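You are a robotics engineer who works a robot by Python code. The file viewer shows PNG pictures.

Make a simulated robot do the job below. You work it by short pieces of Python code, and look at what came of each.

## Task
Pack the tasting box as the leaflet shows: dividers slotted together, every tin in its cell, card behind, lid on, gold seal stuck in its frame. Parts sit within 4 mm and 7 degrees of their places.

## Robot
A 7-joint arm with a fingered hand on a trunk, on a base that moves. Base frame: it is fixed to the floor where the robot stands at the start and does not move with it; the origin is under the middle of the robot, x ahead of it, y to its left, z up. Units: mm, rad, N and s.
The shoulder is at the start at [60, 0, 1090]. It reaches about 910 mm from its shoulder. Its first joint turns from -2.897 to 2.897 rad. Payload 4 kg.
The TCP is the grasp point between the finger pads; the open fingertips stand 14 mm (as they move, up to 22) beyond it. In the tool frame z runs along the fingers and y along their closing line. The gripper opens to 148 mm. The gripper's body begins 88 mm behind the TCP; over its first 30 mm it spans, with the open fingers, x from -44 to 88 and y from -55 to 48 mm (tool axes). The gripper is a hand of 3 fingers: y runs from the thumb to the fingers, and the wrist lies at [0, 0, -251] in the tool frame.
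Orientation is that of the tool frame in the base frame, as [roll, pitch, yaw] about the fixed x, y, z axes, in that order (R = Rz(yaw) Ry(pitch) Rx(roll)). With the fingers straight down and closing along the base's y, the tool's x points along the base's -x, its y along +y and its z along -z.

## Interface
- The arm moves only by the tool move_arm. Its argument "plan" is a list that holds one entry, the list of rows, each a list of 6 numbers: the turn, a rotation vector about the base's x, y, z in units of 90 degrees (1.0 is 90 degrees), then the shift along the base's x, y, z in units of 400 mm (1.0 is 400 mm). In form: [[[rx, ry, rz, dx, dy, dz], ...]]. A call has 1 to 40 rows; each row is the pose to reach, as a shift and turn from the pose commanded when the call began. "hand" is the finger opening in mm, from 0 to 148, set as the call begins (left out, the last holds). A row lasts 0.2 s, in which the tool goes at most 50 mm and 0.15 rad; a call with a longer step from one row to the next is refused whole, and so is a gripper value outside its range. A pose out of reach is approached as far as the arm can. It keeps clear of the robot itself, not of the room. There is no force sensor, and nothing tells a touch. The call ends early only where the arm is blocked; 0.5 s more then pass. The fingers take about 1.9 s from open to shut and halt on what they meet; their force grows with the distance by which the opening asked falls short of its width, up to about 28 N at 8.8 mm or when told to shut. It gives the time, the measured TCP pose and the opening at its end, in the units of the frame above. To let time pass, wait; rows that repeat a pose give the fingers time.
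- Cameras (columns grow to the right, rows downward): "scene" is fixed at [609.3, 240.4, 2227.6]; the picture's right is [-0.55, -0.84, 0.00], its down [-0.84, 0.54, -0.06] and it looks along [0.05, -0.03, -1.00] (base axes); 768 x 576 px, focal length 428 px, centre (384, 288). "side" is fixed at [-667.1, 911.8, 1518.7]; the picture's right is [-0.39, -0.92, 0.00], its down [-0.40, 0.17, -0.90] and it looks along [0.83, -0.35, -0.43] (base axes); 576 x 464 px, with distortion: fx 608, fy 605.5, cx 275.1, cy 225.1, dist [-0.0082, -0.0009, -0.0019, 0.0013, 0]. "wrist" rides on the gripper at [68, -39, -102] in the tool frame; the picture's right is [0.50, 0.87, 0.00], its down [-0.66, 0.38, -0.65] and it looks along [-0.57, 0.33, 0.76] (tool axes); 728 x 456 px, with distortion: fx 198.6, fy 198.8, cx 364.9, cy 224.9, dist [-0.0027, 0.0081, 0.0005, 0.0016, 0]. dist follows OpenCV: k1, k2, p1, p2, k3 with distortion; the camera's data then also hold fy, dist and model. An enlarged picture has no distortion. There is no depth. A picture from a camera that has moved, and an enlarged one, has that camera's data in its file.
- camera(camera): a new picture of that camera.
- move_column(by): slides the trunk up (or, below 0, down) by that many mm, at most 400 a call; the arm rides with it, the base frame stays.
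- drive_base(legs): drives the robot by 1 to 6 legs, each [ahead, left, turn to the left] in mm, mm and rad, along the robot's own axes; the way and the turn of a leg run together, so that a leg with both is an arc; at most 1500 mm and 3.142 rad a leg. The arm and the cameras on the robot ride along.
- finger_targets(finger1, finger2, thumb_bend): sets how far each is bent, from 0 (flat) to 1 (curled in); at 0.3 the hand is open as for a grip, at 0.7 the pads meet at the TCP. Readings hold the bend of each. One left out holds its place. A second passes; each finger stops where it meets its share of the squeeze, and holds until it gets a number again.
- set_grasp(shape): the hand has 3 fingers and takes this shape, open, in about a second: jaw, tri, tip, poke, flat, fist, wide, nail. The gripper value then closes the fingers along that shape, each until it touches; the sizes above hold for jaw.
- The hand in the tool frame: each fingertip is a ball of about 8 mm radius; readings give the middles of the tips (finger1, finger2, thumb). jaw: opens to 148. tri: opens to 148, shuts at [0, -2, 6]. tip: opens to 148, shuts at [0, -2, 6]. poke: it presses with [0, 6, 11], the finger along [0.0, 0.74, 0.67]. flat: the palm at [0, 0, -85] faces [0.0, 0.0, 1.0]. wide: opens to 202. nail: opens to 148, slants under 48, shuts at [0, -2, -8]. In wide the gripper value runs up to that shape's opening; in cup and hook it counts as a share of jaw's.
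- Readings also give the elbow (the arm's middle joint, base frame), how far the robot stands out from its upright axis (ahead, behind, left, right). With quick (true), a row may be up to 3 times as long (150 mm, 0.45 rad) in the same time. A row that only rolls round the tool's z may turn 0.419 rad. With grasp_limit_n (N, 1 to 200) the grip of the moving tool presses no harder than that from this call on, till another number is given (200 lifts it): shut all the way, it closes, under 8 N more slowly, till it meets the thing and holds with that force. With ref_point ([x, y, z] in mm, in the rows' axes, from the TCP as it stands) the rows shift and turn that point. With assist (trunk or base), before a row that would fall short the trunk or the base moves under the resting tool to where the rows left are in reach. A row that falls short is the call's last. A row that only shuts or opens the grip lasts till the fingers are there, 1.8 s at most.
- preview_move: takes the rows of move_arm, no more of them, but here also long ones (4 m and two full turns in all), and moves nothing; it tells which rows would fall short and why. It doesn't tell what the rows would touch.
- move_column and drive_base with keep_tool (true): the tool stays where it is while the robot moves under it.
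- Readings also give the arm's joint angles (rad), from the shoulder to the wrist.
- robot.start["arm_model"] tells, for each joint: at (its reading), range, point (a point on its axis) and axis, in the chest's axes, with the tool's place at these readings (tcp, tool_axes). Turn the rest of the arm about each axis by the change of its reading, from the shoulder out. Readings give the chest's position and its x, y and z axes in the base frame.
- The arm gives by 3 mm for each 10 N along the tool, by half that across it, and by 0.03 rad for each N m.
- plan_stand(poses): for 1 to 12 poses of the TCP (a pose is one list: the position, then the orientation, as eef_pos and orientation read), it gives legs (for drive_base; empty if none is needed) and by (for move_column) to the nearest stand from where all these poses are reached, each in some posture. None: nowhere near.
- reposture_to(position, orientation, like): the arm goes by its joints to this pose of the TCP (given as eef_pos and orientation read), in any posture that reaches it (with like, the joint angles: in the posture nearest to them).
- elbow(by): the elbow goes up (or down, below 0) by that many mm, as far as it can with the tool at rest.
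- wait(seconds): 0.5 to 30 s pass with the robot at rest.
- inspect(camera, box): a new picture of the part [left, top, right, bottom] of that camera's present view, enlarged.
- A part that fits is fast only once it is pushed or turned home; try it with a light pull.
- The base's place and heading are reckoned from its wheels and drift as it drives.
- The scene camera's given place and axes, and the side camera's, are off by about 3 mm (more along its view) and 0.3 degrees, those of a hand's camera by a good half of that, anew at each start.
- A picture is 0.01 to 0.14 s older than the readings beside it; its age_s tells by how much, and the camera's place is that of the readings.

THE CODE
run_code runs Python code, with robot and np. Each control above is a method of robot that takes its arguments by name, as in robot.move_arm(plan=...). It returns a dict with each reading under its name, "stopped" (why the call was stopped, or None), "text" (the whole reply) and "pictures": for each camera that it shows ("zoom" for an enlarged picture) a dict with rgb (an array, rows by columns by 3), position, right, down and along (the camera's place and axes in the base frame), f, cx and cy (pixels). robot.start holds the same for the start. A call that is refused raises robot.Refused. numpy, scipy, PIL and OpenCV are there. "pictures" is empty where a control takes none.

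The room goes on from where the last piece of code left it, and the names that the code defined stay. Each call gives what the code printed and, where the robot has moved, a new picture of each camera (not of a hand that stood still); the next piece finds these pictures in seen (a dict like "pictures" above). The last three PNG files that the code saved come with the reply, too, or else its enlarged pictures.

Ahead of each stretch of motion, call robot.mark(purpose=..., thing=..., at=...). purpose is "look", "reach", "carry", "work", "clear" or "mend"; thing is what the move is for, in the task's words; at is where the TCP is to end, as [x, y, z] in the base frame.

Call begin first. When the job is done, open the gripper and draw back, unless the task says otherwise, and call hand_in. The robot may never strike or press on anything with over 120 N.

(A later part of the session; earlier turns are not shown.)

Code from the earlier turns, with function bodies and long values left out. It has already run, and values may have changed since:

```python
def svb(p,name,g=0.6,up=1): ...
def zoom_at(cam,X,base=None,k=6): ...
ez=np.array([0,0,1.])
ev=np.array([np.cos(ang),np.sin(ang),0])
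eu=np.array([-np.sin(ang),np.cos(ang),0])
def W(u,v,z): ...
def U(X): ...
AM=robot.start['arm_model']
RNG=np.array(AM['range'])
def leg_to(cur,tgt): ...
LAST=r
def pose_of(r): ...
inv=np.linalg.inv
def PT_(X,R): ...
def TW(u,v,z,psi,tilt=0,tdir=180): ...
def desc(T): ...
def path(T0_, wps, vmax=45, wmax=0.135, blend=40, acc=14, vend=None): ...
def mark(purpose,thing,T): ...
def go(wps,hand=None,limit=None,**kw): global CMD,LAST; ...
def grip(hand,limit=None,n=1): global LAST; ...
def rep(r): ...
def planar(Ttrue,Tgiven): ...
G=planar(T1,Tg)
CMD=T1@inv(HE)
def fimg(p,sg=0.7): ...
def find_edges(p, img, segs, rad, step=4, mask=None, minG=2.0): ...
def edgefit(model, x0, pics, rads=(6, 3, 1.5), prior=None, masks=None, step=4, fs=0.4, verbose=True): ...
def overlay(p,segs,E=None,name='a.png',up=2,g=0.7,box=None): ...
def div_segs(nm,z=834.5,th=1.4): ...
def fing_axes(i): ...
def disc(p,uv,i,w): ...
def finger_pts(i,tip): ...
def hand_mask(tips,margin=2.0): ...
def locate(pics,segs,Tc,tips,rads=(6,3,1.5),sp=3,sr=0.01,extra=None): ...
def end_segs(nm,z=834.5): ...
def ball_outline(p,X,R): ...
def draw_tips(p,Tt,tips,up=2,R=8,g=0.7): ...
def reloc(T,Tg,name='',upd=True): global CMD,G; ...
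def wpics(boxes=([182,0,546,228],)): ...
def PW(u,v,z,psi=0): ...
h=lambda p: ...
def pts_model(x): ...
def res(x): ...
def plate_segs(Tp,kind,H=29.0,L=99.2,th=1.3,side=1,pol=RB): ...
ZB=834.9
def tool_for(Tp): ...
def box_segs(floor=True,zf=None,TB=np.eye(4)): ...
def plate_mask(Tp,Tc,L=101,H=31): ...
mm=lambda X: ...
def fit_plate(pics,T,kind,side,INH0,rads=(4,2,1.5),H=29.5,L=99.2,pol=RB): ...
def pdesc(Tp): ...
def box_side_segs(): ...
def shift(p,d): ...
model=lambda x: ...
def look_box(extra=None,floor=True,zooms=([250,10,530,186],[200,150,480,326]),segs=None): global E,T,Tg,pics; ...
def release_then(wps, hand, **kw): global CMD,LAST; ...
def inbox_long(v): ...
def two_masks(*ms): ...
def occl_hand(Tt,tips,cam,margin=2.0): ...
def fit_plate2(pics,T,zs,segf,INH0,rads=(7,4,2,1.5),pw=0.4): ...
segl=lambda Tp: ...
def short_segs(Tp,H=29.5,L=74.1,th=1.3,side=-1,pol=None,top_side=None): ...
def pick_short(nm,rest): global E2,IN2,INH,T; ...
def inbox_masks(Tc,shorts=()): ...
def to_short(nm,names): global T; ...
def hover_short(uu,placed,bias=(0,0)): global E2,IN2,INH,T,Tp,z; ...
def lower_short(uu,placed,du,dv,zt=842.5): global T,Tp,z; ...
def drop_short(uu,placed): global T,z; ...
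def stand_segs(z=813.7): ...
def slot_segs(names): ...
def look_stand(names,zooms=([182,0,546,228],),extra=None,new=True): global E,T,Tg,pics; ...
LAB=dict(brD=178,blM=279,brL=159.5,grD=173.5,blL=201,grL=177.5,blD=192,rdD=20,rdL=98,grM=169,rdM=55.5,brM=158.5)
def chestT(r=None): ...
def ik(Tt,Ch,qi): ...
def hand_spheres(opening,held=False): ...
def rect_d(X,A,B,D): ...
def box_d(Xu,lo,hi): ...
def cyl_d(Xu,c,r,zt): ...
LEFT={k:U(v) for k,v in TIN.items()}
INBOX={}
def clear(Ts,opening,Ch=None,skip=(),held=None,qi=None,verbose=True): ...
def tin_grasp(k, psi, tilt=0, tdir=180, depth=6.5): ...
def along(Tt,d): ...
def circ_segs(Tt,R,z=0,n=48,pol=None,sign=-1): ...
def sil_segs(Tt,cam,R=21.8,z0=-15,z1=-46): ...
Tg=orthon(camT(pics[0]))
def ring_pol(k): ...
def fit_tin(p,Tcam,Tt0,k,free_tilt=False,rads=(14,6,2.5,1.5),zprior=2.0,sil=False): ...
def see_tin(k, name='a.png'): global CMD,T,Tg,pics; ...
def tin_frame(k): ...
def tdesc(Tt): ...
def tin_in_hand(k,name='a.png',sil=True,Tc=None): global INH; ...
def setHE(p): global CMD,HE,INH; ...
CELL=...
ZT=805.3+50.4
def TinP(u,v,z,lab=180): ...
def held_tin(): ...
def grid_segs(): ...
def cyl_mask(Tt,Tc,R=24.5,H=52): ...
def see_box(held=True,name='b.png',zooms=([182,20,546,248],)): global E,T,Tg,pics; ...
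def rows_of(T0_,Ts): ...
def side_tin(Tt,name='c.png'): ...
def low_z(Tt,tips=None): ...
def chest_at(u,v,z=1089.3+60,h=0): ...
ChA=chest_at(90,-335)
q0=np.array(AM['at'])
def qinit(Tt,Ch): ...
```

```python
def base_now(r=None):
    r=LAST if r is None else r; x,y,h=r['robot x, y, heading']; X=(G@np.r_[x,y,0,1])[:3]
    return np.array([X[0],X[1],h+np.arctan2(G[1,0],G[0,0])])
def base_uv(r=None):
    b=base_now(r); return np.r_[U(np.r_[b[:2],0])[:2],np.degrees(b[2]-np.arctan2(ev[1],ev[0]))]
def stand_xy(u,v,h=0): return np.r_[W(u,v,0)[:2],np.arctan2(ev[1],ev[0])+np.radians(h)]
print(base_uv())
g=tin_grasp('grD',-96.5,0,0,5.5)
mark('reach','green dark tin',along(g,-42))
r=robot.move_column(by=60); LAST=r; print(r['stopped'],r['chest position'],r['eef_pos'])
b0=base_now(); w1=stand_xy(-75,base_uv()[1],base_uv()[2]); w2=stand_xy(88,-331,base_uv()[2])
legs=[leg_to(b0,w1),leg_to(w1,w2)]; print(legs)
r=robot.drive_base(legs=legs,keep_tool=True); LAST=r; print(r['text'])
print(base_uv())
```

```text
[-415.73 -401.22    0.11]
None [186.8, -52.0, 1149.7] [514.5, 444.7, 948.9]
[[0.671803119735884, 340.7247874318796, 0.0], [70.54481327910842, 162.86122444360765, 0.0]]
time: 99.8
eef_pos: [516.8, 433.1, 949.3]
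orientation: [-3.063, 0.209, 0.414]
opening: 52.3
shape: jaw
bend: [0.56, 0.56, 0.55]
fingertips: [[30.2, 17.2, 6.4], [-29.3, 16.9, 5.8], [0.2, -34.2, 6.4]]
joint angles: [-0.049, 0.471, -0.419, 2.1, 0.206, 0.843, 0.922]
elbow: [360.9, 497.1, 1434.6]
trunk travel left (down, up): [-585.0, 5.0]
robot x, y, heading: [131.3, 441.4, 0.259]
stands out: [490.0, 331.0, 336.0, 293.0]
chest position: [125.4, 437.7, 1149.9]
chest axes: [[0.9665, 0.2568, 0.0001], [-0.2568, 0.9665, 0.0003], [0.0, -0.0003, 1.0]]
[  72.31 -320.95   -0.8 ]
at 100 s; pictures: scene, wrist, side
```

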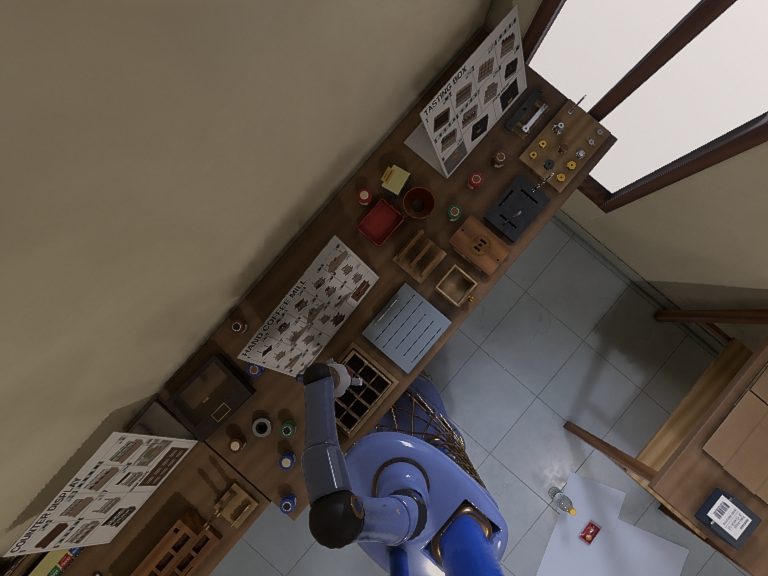

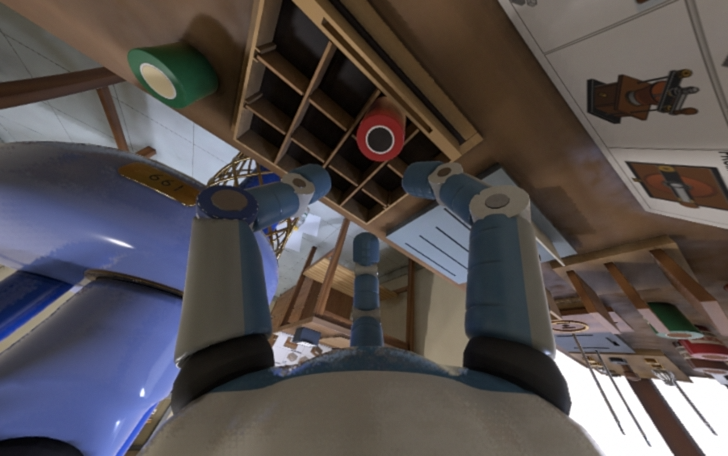

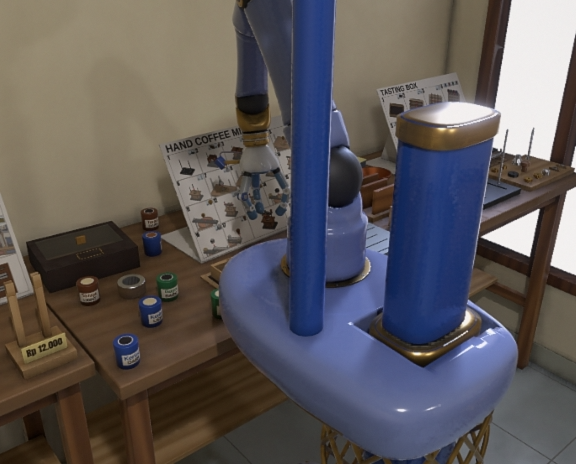

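```python
STAND=2
CMD=G@pose_of(LAST); print(desc(CMD))
T=see_box(held=False)
```

```text
[-39.64  48.03 947.67 -82.4   12.78 -12.71]
edgefit n [568, 515] med 0.26
tool [-26.79  50.24 949.23 -81.94  13.02 -10.97] minus cmd [12.85  2.21  1.56  0.46]
at 100 s; pictures: b.png
```

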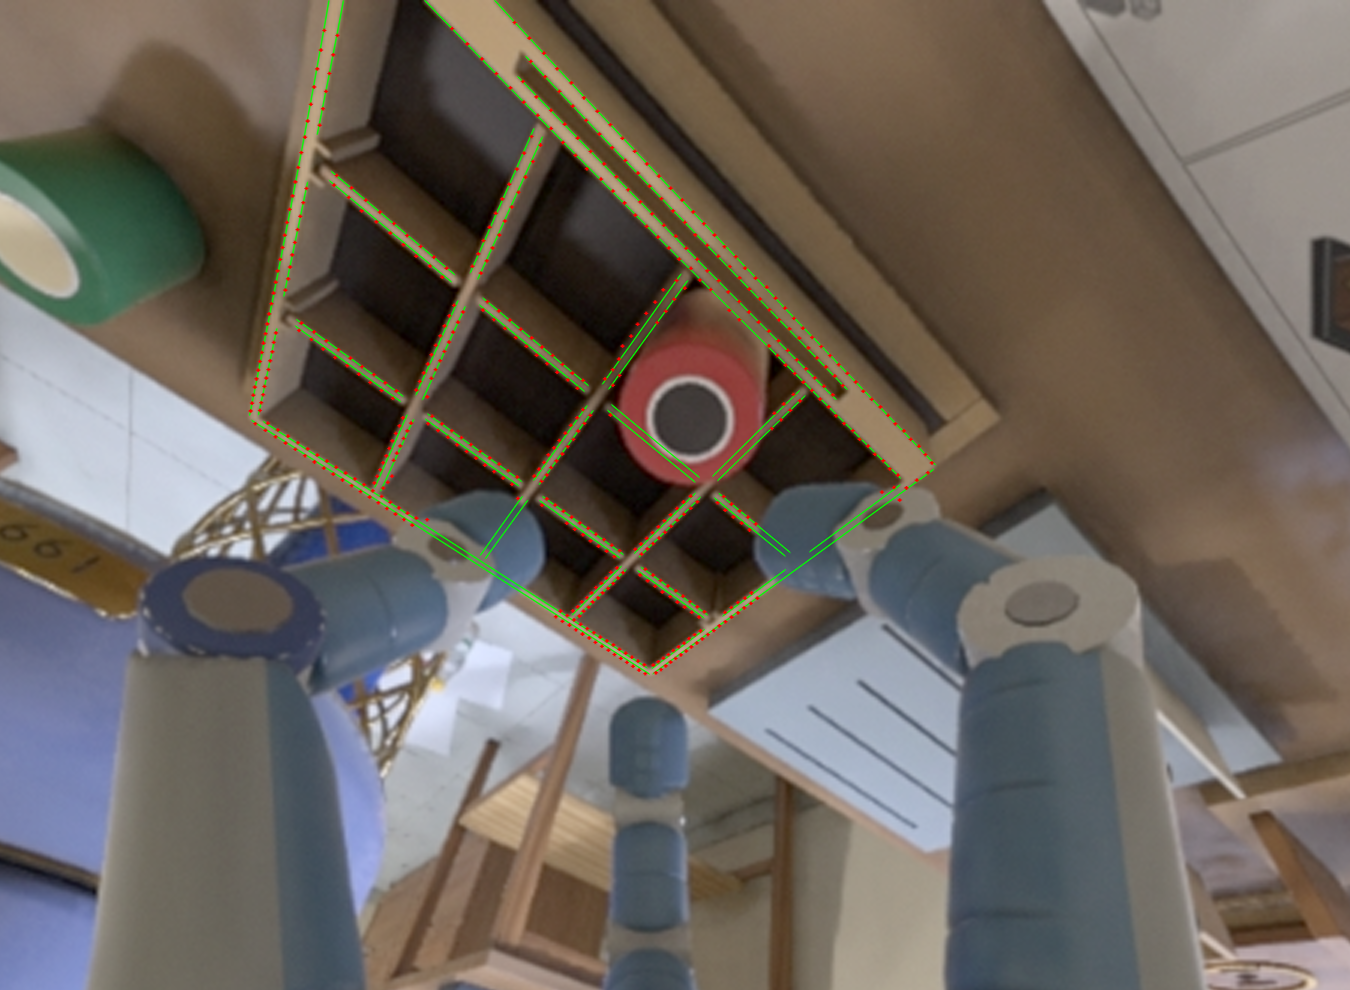

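```python
G=planar(T,Tg); reloc(T,Tg,'A1'); print(base_uv(),U(chestT()[:3,3]))
k='grD'; g=tin_grasp(k,-96.5,0,0,5.5); h=along(g,-42)
mid=TW(150,70,925,-92,4,-10)
clear(path(CMD,[mid,h]),66)
mark('reach','green dark tin',g)
go([mid,h],hand=66)
T=see_tin(k); reloc(T,Tg,'hover grD')
```

```text
vision [-26.79  50.24 949.23 -81.94  13.02 -10.97] | minus cmd [12.85  2.21  1.56  0.46]
[  79.86 -320.2    -0.26] [  77.82 -326.86 1149.35]
ik err 0.0 q4 min 2.11 q7 1.16 2.07 [((29.4, 8, 44), 'grD')]
t 102.0 read [216.76  76.78 894.45 -96.28   0.27 140.77] cmd [219.75  77.97 892.4  -96.5    0.  ] open 66.5 tips [[35.5, 20.8, 5.8], [-35.3, 20.2, 6.2], [-0.3, -41.4, 5.4]] q [-0.675, 0.55, -0.33, 2.176, 0.379, 0.466, 1.726] stop None
tin fit n 96 med 0.07 shift [ 0.43  0.47 -0.14] tilt [-0.    0.01]
tin fit n 96 med 0.13 shift [-0.9  -1.49 -3.02] tilt [ 0.05 -0.  ]
tin offset [-0.47 -1.02 -3.16]
vision [220.23  78.99 895.56 -96.5    0.   165.14] | minus cmd [0.47 1.02 3.16 0.  ]
at 102 s; pictures: scene, wrist, side, a.png
```

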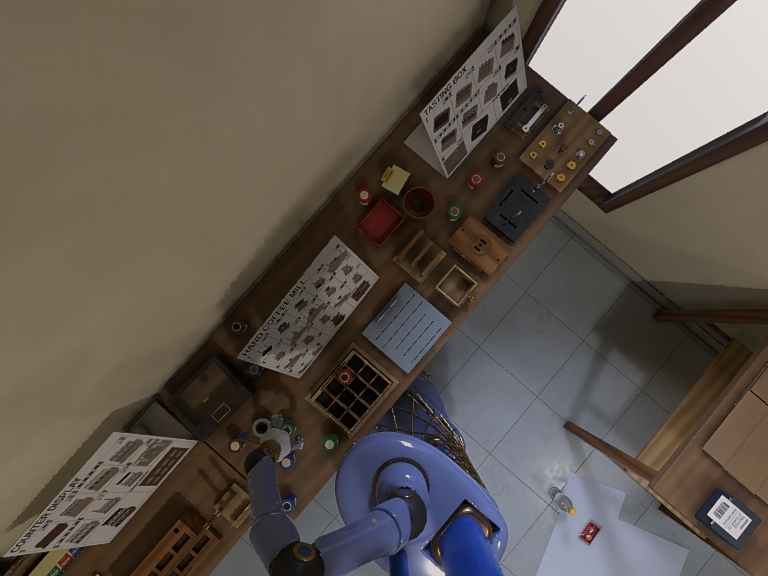

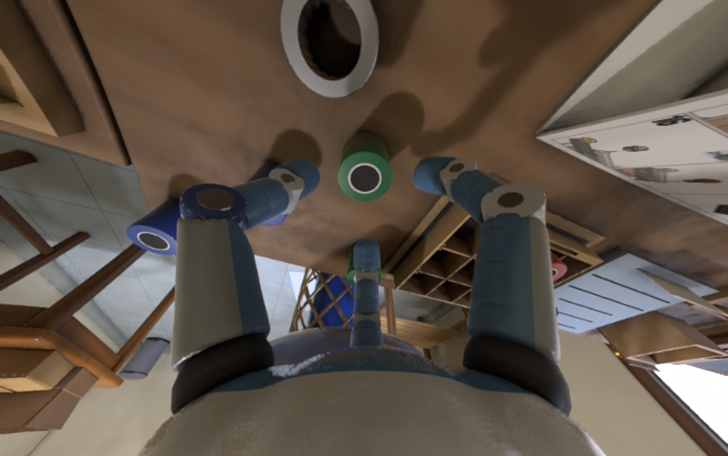

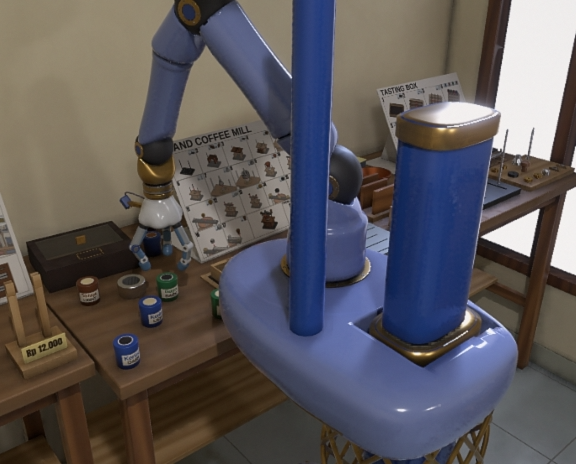

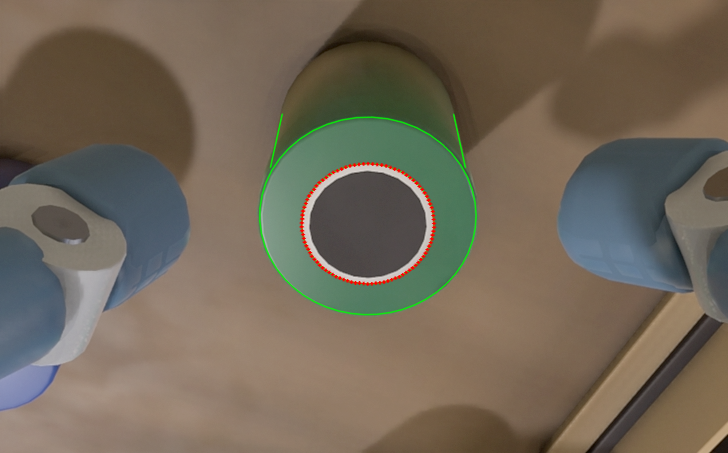

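```python
go([(g,25)])
INH=inv(CMD)@tin_frame(k)
grip(30,limit=14)
Tt=tin_in_hand(k)
```

```text
t 103.3 read [217.77  78.18 845.66 -96.28   0.27 140.77] cmd [219.75  77.97 850.4  -96.5    0.  ] open 66.5 tips [[35.5, 20.8, 5.8], [-35.3, 20.2, 6.2], [-0.3, -41.4, 5.4]] q [-0.6, 0.674, -0.241, 2.168, 0.449, 0.344, 1.663] stop None
t 104.5 read [217.99  78.13 845.56 -96.16   0.27 140.89] cmd [219.75  77.97 850.4  -96.5    0.  ] open 41.5 tips [[23.4, 13.1, 5.2], [-24.2, 14.7, 5.3], [0.0, -28.2, 4.6]] q [-0.6, 0.674, -0.241, 2.168, 0.449, 0.344, 1.663] stop None
tin fit n 96 med 0.14 shift [-0.14  0.45  5.09] tilt [ 0.08 -0.03]
tin fit n 96 med 0.13 shift [-0.59 -1.01 -1.35] tilt [1.13 0.15]
tin now [219.03  77.42 854.17   1.14  -0.02 173.5 ] in hand [-0.47  0.78 -3.77] axis [-0.   -0.02 -1.  ]
at 105 s; pictures: scene, wrist, side, a.png
```

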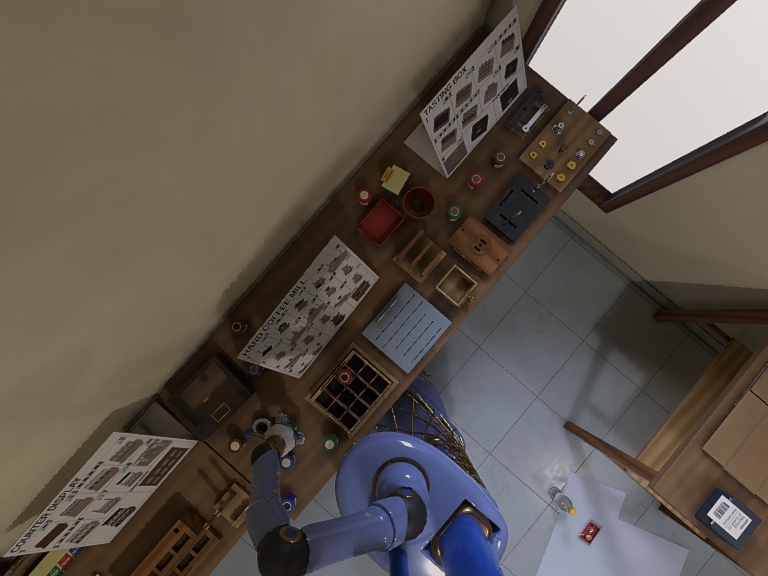

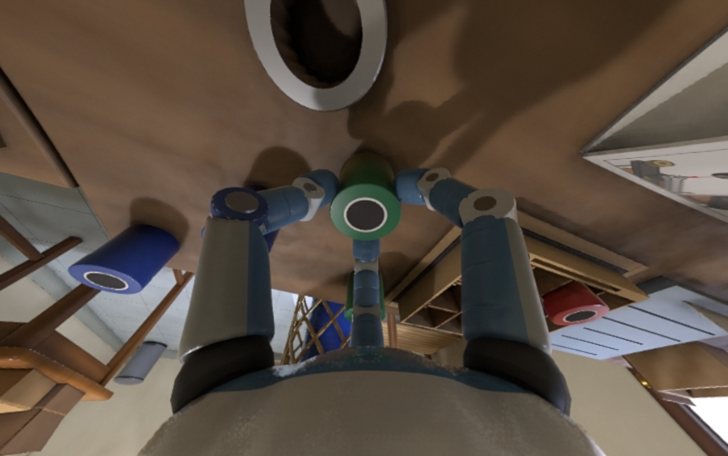

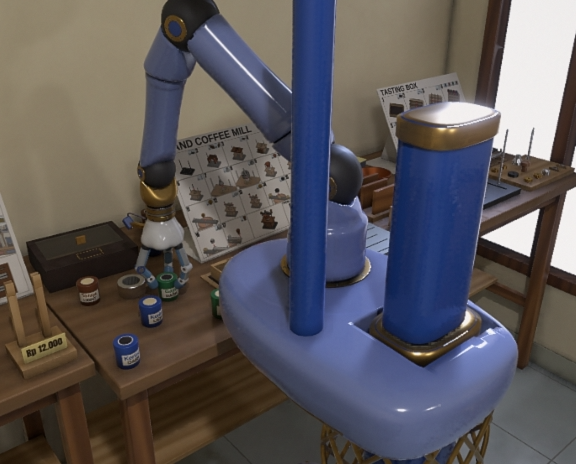

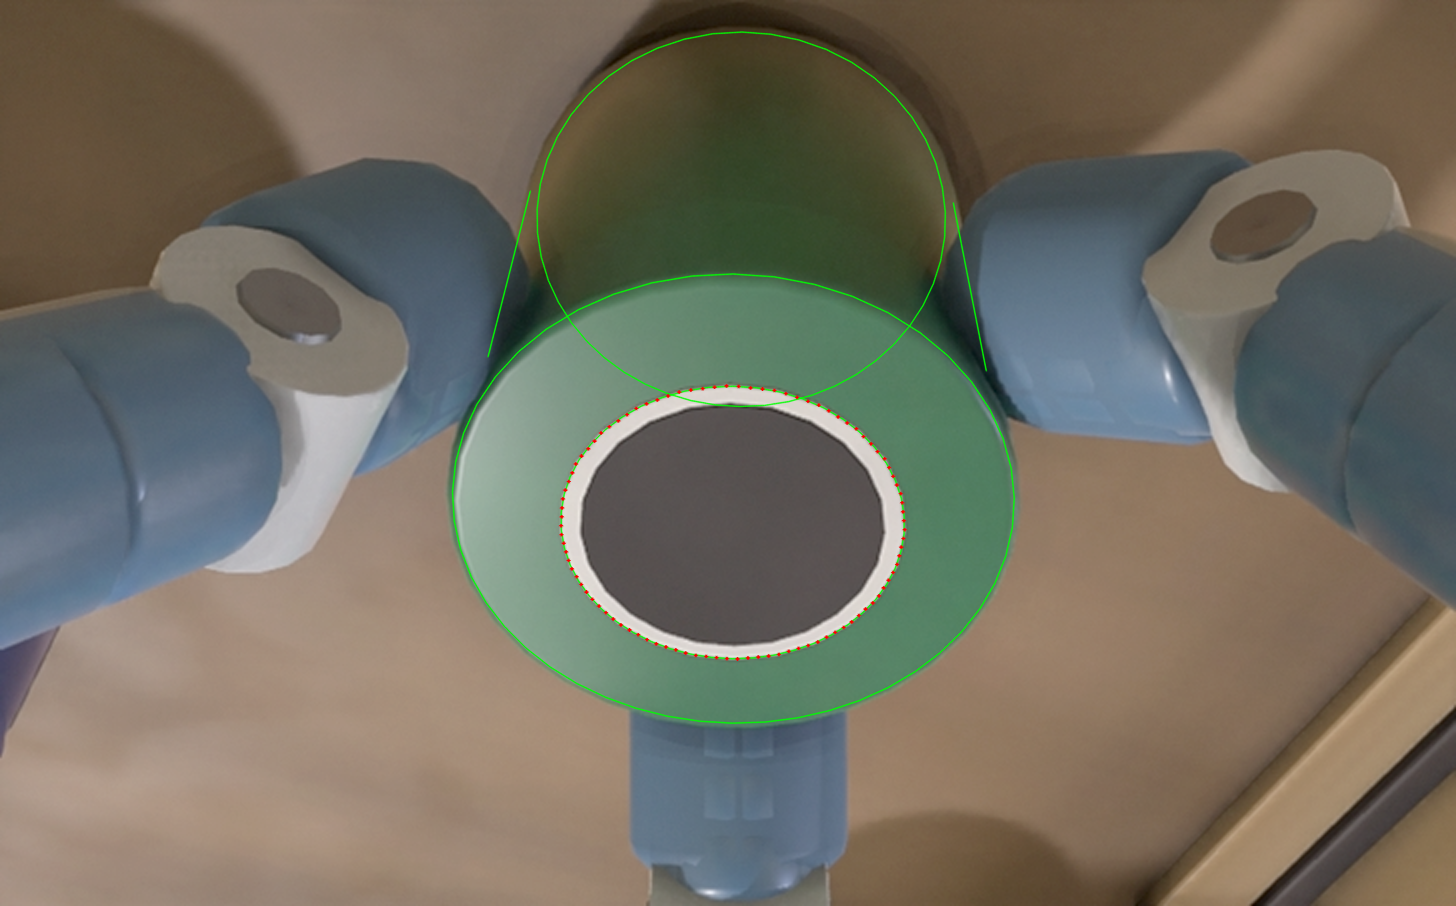

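```python
def carry_to(k,via=(),lift=52,lab=180,zh=ZB+50.4+8,vmax=45):
    global h
    LEFT.pop(k,None); c=CELL[k]; h=tool_for(TinP(c[0],c[1],zh,lab))
    up=CMD.copy(); up[2,3]+=lift
    pre=h.copy(); pre[2,3]+=10
    wps=[(up,30)]+list(via)+[pre,(h,15)]
    return wps
wps=carry_to(k,lift=56)
clear(path(CMD,wps,blend=25),42,held=held_tin())
mark('carry','green dark tin',tool_for(TinP(*CELL[k],ZT)))
go(wps,blend=25)
T=see_box(); Tt=tin_in_hand(k,Tc=T); reloc(T,Tg,'over cell grD')
```

```text
ik err 0.0 q4 min 2.16 q7 1.34 2.05 [((5.5, 8, 81), 'rdD'), ((6.3, 8, 79), 'box'), ((13.0, 0, 85), 'table')]
t 106.6 read [ 24.85  50.77 888.06 -90.03   1.24 -84.74] cmd [ 26.46  51.06 889.54 -90.     1.14] open 41.7 tips [[23.4, 13.1, 5.2], [-24.2, 14.7, 5.3], [0.0, -28.2, 4.6]] q [-0.031, 0.483, -0.239, 2.344, 0.389, 0.356, 1.018] stop None
edgefit n [351, 201] med 0.288
tool [ 26.21  50.69 886.06 -89.79   0.96 -61.64] minus cmd [-0.25 -0.38 -3.48  0.21]
tin fit n 96 med 0.08 shift [0.64 0.87 1.22] tilt [ 0.01 -0.04]
tin fit n 96 med 0.15 shift [-0.62 -0.75 -1.09] tilt [-0.04  0.02]
tin now [ 25.39  50.37 889.95   0.25   0.28 180.21] in hand [-0.35  0.76 -3.9 ] axis [-0.   -0.02 -1.  ]
vision [ 26.21  50.69 886.06 -89.79   0.96 -61.64] | minus cmd [-0.25 -0.38 -3.48  0.21]
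at 107 s; pictures: scene, wrist, side, b.png, a.png
```

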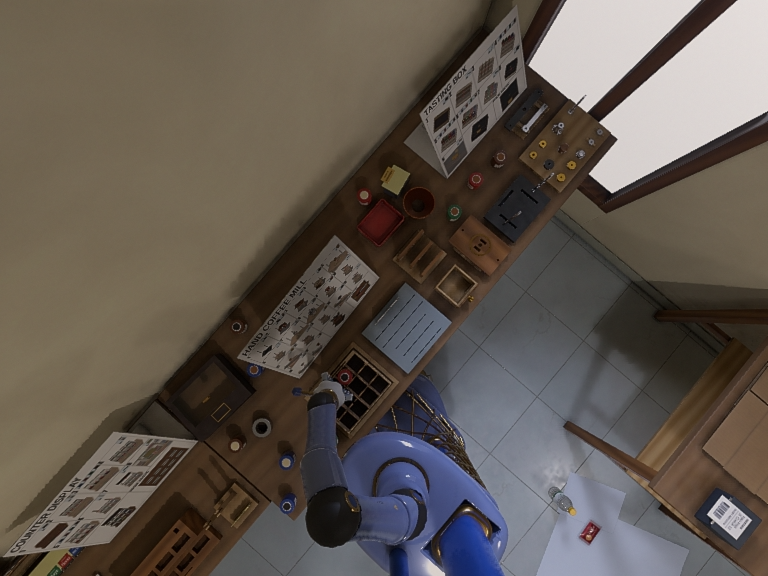

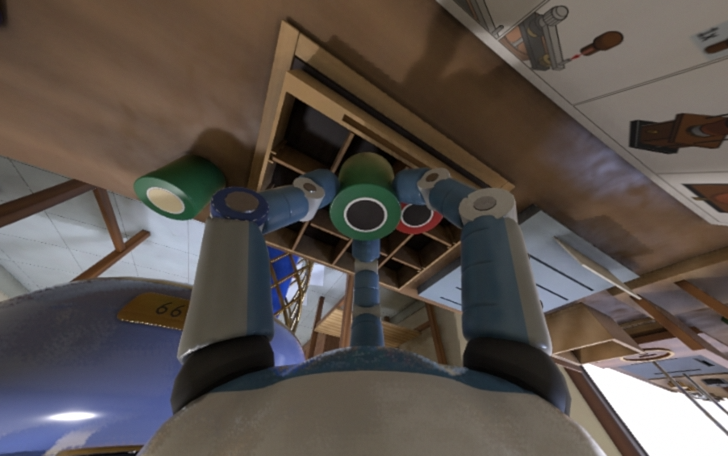

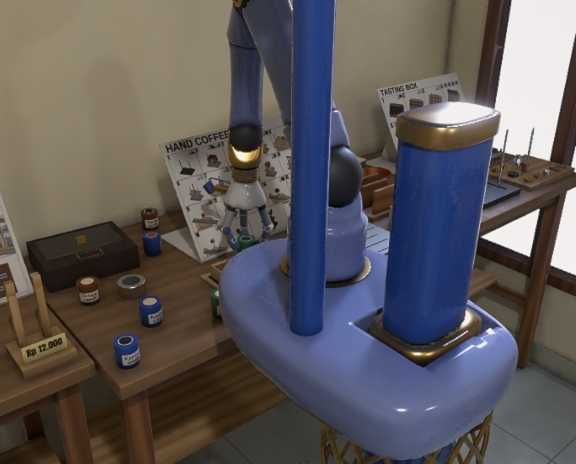

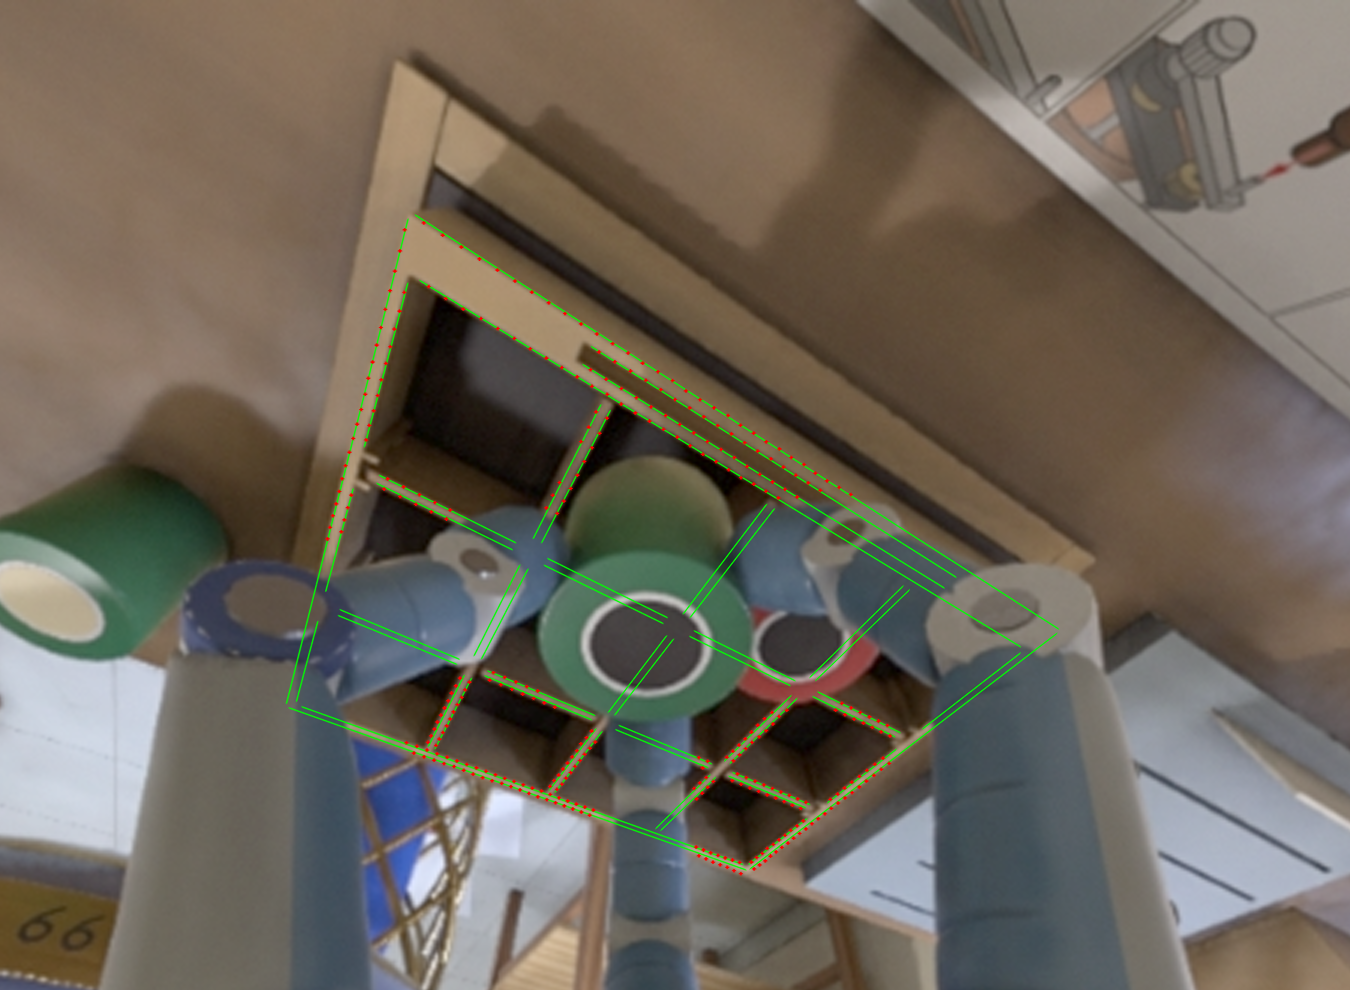

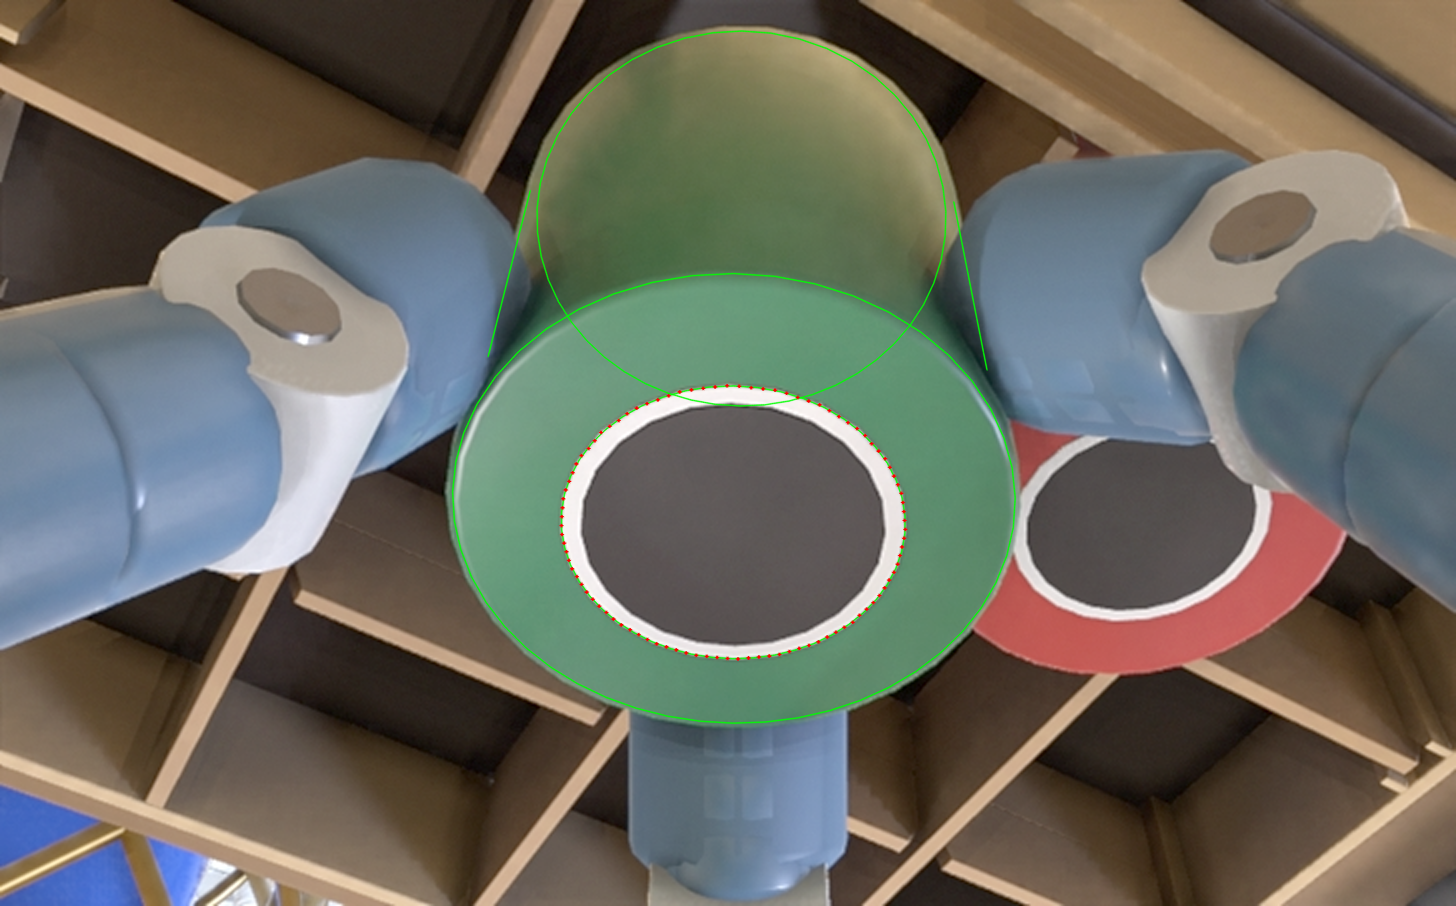

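```python
def lower_in(k,extra=0.7,lab=180):
    global pl
    c=CELL[k]; pl=tool_for(TinP(c[0],c[1],ZT,lab)); lift=max(0,ZB+11.5-low_z(pl).min())+extra; pl[2,3]+=lift; print('lift',lift)
    go([(pl,11)])
lower_in(k)
T=see_box(); Tt=tin_in_hand(k,Tc=T)
```

```text
lift 0.8076672562734302
t 107.9 read [ 26.    49.44 851.88 -90.03   1.54 -98.59] cmd [ 26.44  50.94 852.62 -90.     1.1 ] open 42.2 tips [[23.4, 13.1, 5.2], [-24.2, 14.7, 5.3], [-0.4, -27.1, 4.8]] q [0.056, 0.586, -0.145, 2.339, 0.449, 0.246, 0.951] stop None
edgefit n [278, 105] med 0.378
tool [ 25.93  50.31 851.85 -89.76   1.27 -90.89] minus cmd [-0.51 -0.63 -0.77  0.24]
tin fit n 96 med 0.08 shift [0.35 0.75 1.16] tilt [ 0.   -0.04]
tin fit n 96 med 0.15 shift [-0.6  -0.69 -1.05] tilt [-0.46  0.03]
tin now [ 24.82  50.02 855.85  -0.64  -0.22 180.23] in hand [-0.29  1.02 -4.02] axis [-0.   -0.01 -1.  ]
at 108 s; pictures: scene, wrist, side, b.png, a.png
```

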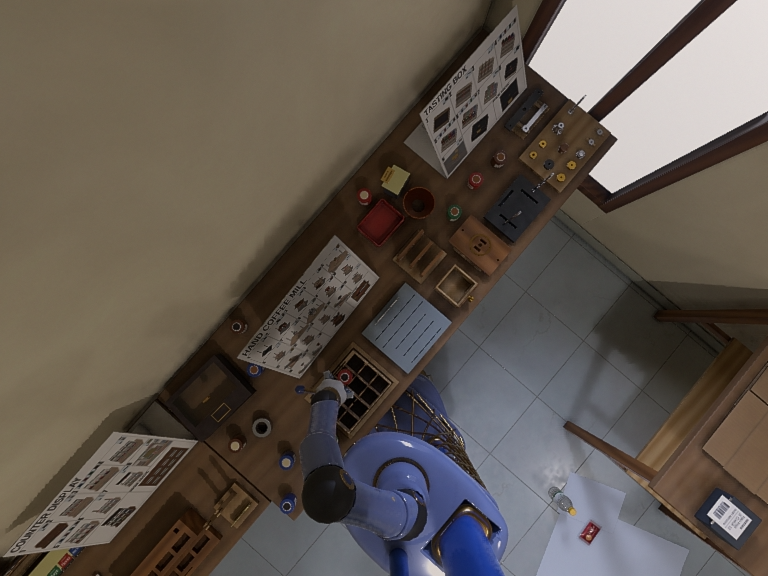

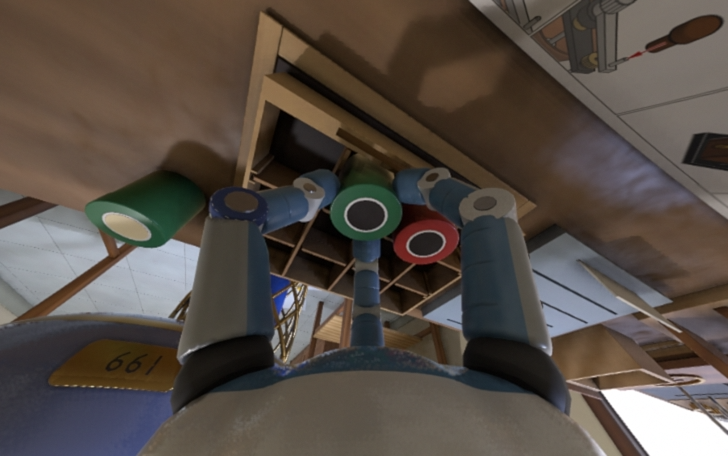

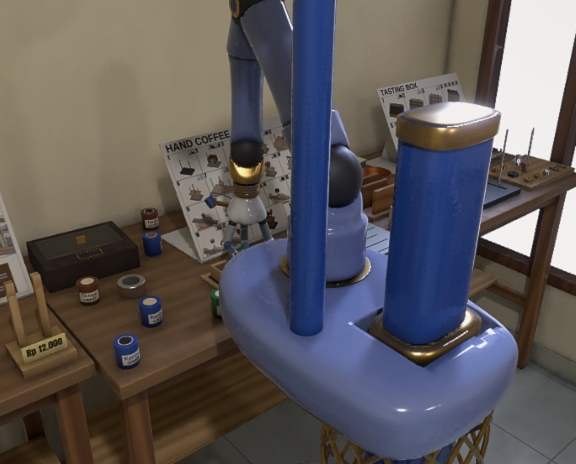

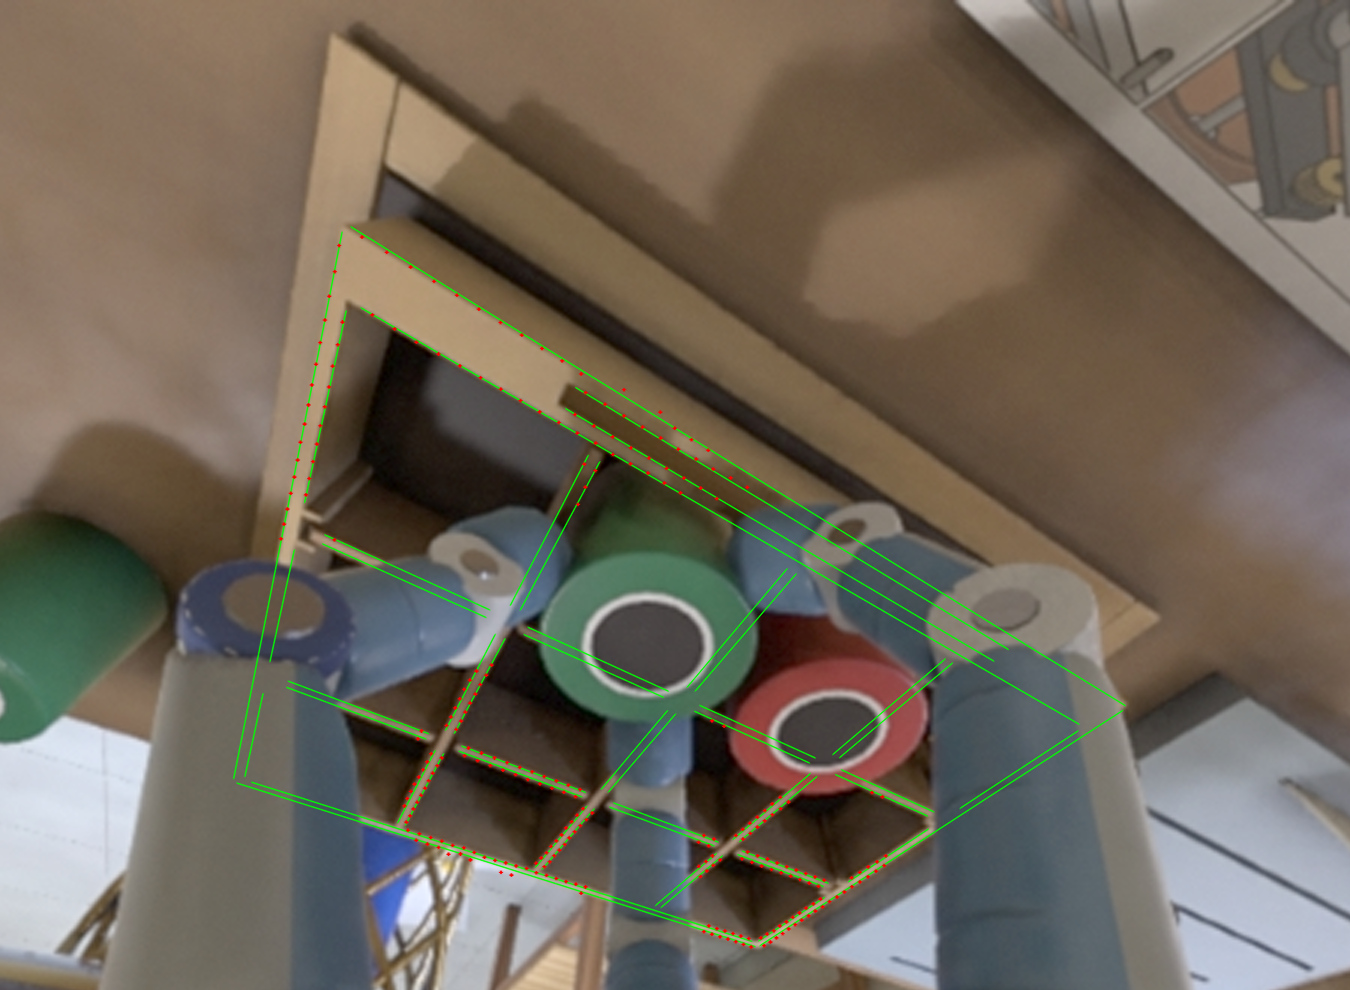

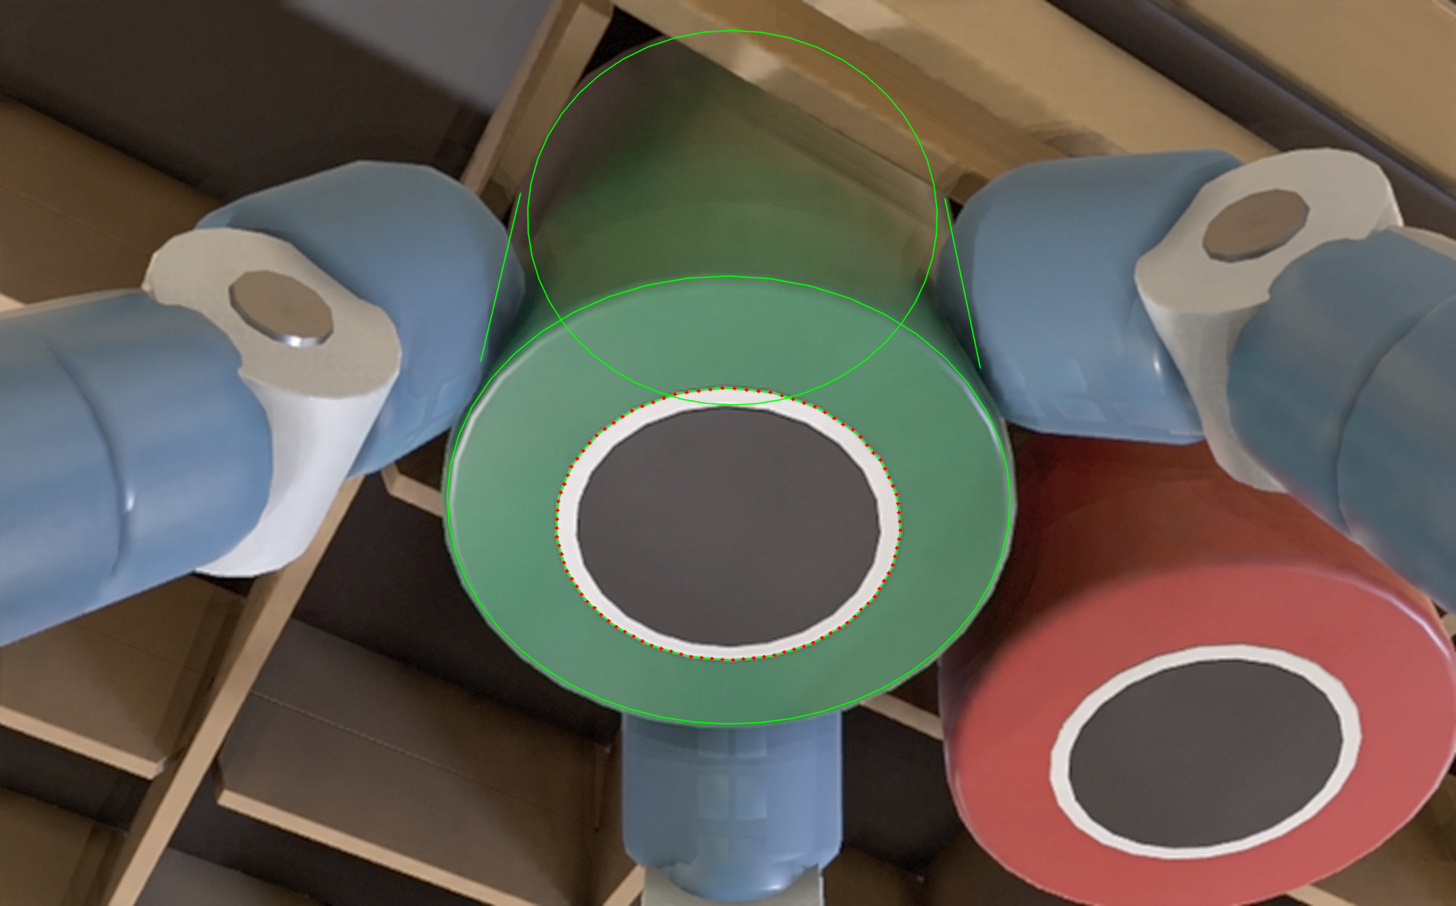

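```python
INBOX['grD']=CELL['grD']; reloc(T,Tg,'placed grD')
k='brD'
Ch=chestT()
for psi in (28,20,14):
  for t,td in [(15,110),(16,120),(18,110),(18,120),(20,115),(14,100),(16,100)]:
    g=tin_grasp(k,psi,t,td,5.0); print(psi,t,td,end=' : ')
    clear([along(g,-42),along(g,-20),g],58,Ch,skip=(k,),qi=qinit(g,Ch))
z=zoom_at('side',W(60,380,850),k=4); svb(z,'a.png',0.7,2)
z=zoom_at('scene',W(80,380,850),k=6); svb(z,'b.png',0.6,1)
```

```text
vision [ 25.93  50.31 851.85 -89.76   1.27 -90.89] | minus cmd [-0.51 -0.63 -0.77  0.24]
28 15 110 : ik err 2.3 q4 min 0.22 q7 -0.33 -0.31 [((6.0, 2, 83), 'mill leaflet'), ((6.6, 2, 19), 'wall'), ((18.8, 2, 14), 'table')]
28 16 120 : ik err 0.0 q4 min 0.55 q7 -0.27 -0.26 [((9.3, 2, 19), 'wall'), ((12.9, 2, 83), 'mill leaflet'), ((17.7, 2, 14), 'table')]
28 18 110 : ik err 0.6 q4 min 0.22 q7 -0.29 -0.26 [((7.6, 2, 19), 'wall'), ((13.4, 2, 83), 'mill leaflet'), ((15.8, 2, 14), 'table')]
28 18 120 : ik err 0.0 q4 min 0.6 q7 -0.23 -0.22 [((10.3, 2, 19), 'wall'), ((15.7, 2, 14), 'table'), ((17.7, 2, 83), 'mill leaflet')]
28 20 115 : ik err 0.0 q4 min 0.53 q7 -0.21 -0.2 [((9.9, 2, 19), 'wall'), ((13.6, 2, 14), 'table'), ((22.0, 2, 83), 'mill leaflet')]
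28 14 100 : ik err 9.4 q4 min 0.22 q7 -0.35 -0.34 [((4.1, 2, 19), 'wall'), ((5.6, 2, 83), 'mill leaflet'), ((20.2, 2, 14), 'table')]
28 16 100 : ik err 9.2 q4 min 0.22 q7 -0.32 -0.32 [((4.4, 2, 19), 'wall'), ((10.2, 2, 83), 'mill leaflet'), ((18.3, 2, 14), 'table')]
20 15 110 : ik err 2.3 q4 min 0.22 q7 -0.19 -0.17 [((5.7, 2, 83), 'mill leaflet'), ((11.4, 2, 19), 'wall'), ((18.7, 2, 14), 'table')]
20 16 120 : ik err 0.0 q4 min 0.55 q7 -0.13 -0.12 [((12.6, 2, 83), 'mill leaflet'), ((14.1, 2, 19), 'wall'), ((18.0, 2, 14), 'table')]
20 18 110 : ik err 0.7 q4 min 0.22 q7 -0.15 -0.12 [((12.4, 2, 19), 'wall'), ((13.1, 2, 83), 'mill leaflet'), ((15.7, 2, 14), 'table')]
20 18 120 : ik err 0.0 q4 min 0.6 q7 -0.09 -0.08 [((15.1, 2, 19), 'wall'), ((16.0, 2, 14), 'table'), ((17.4, 2, 83), 'mill leaflet')]
20 20 115 : ik err 0.0 q4 min 0.52 q7 -0.07 -0.06 [((13.8, 2, 14), 'table'), ((14.7, 2, 19), 'wall'), ((21.7, 2, 83), 'mill leaflet')]
20 14 100 : ik err 9.5 q4 min 0.22 q7 -0.21 -0.2 [((5.2, 2, 83), 'mill leaflet'), ((8.9, 2, 19), 'wall'), ((19.8, 2, 14), 'table')]
20 16 100 : ik err 9.3 q4 min 0.22 q7 -0.18 -0.18 [((9.2, 2, 19), 'wall'), ((9.8, 2, 83), 'mill leaflet'), ((17.8, 2, 14), 'table')]
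14 15 110 : ik err 2.3 q4 min 0.22 q7 -0.08 -0.07 [((5.5, 2, 83), 'mill leaflet'), ((15.5, 2, 19), 'wall'), ((18.9, 2, 14), 'table')]
14 16 120 : ik err 0.0 q4 min 0.54 q7 -0.03 -0.02 [((12.4, 2, 83), 'mill leaflet'), ((18.2, 2, 19), 'wall'), ((18.5, 2, 14), 'table')]
14 18 110 : ik err 0.7 q4 min 0.22 q7 -0.05 -0.02 [((13.0, 2, 83), 'mill leaflet'), ((15.8, 2, 14), 'table'), ((16.6, 2, 19), 'wall')]
14 18 120 : ik err 0.0 q4 min 0.6 q7 0.02 0.02 [((16.5, 2, 14), 'table'), ((17.2, 2, 83), 'mill leaflet'), ((18.9, 2, 24), 'wall')]
14 20 115 : ik err 0.0 q4 min 0.52 q7 0.03 0.05 [((14.1, 2, 14), 'table'), ((18.7, 2, 24), 'wall'), ((21.4, 2, 83), 'mill leaflet')]
14 14 100 : ik err 9.5 q4 min 0.22 q7 -0.1 -0.1 [((4.9, 2, 83), 'mill leaflet'), ((13.0, 2, 19), 'wall'), ((19.7, 2, 14), 'table')]
14 16 100 : ik err 9.3 q4 min 0.22 q7 -0.08 -0.08 [((9.6, 2, 83), 'mill leaflet'), ((13.3, 2, 19), 'wall'), ((17.7, 2, 14), 'table')]
at 108 s; pictures: a.png, b.png
```

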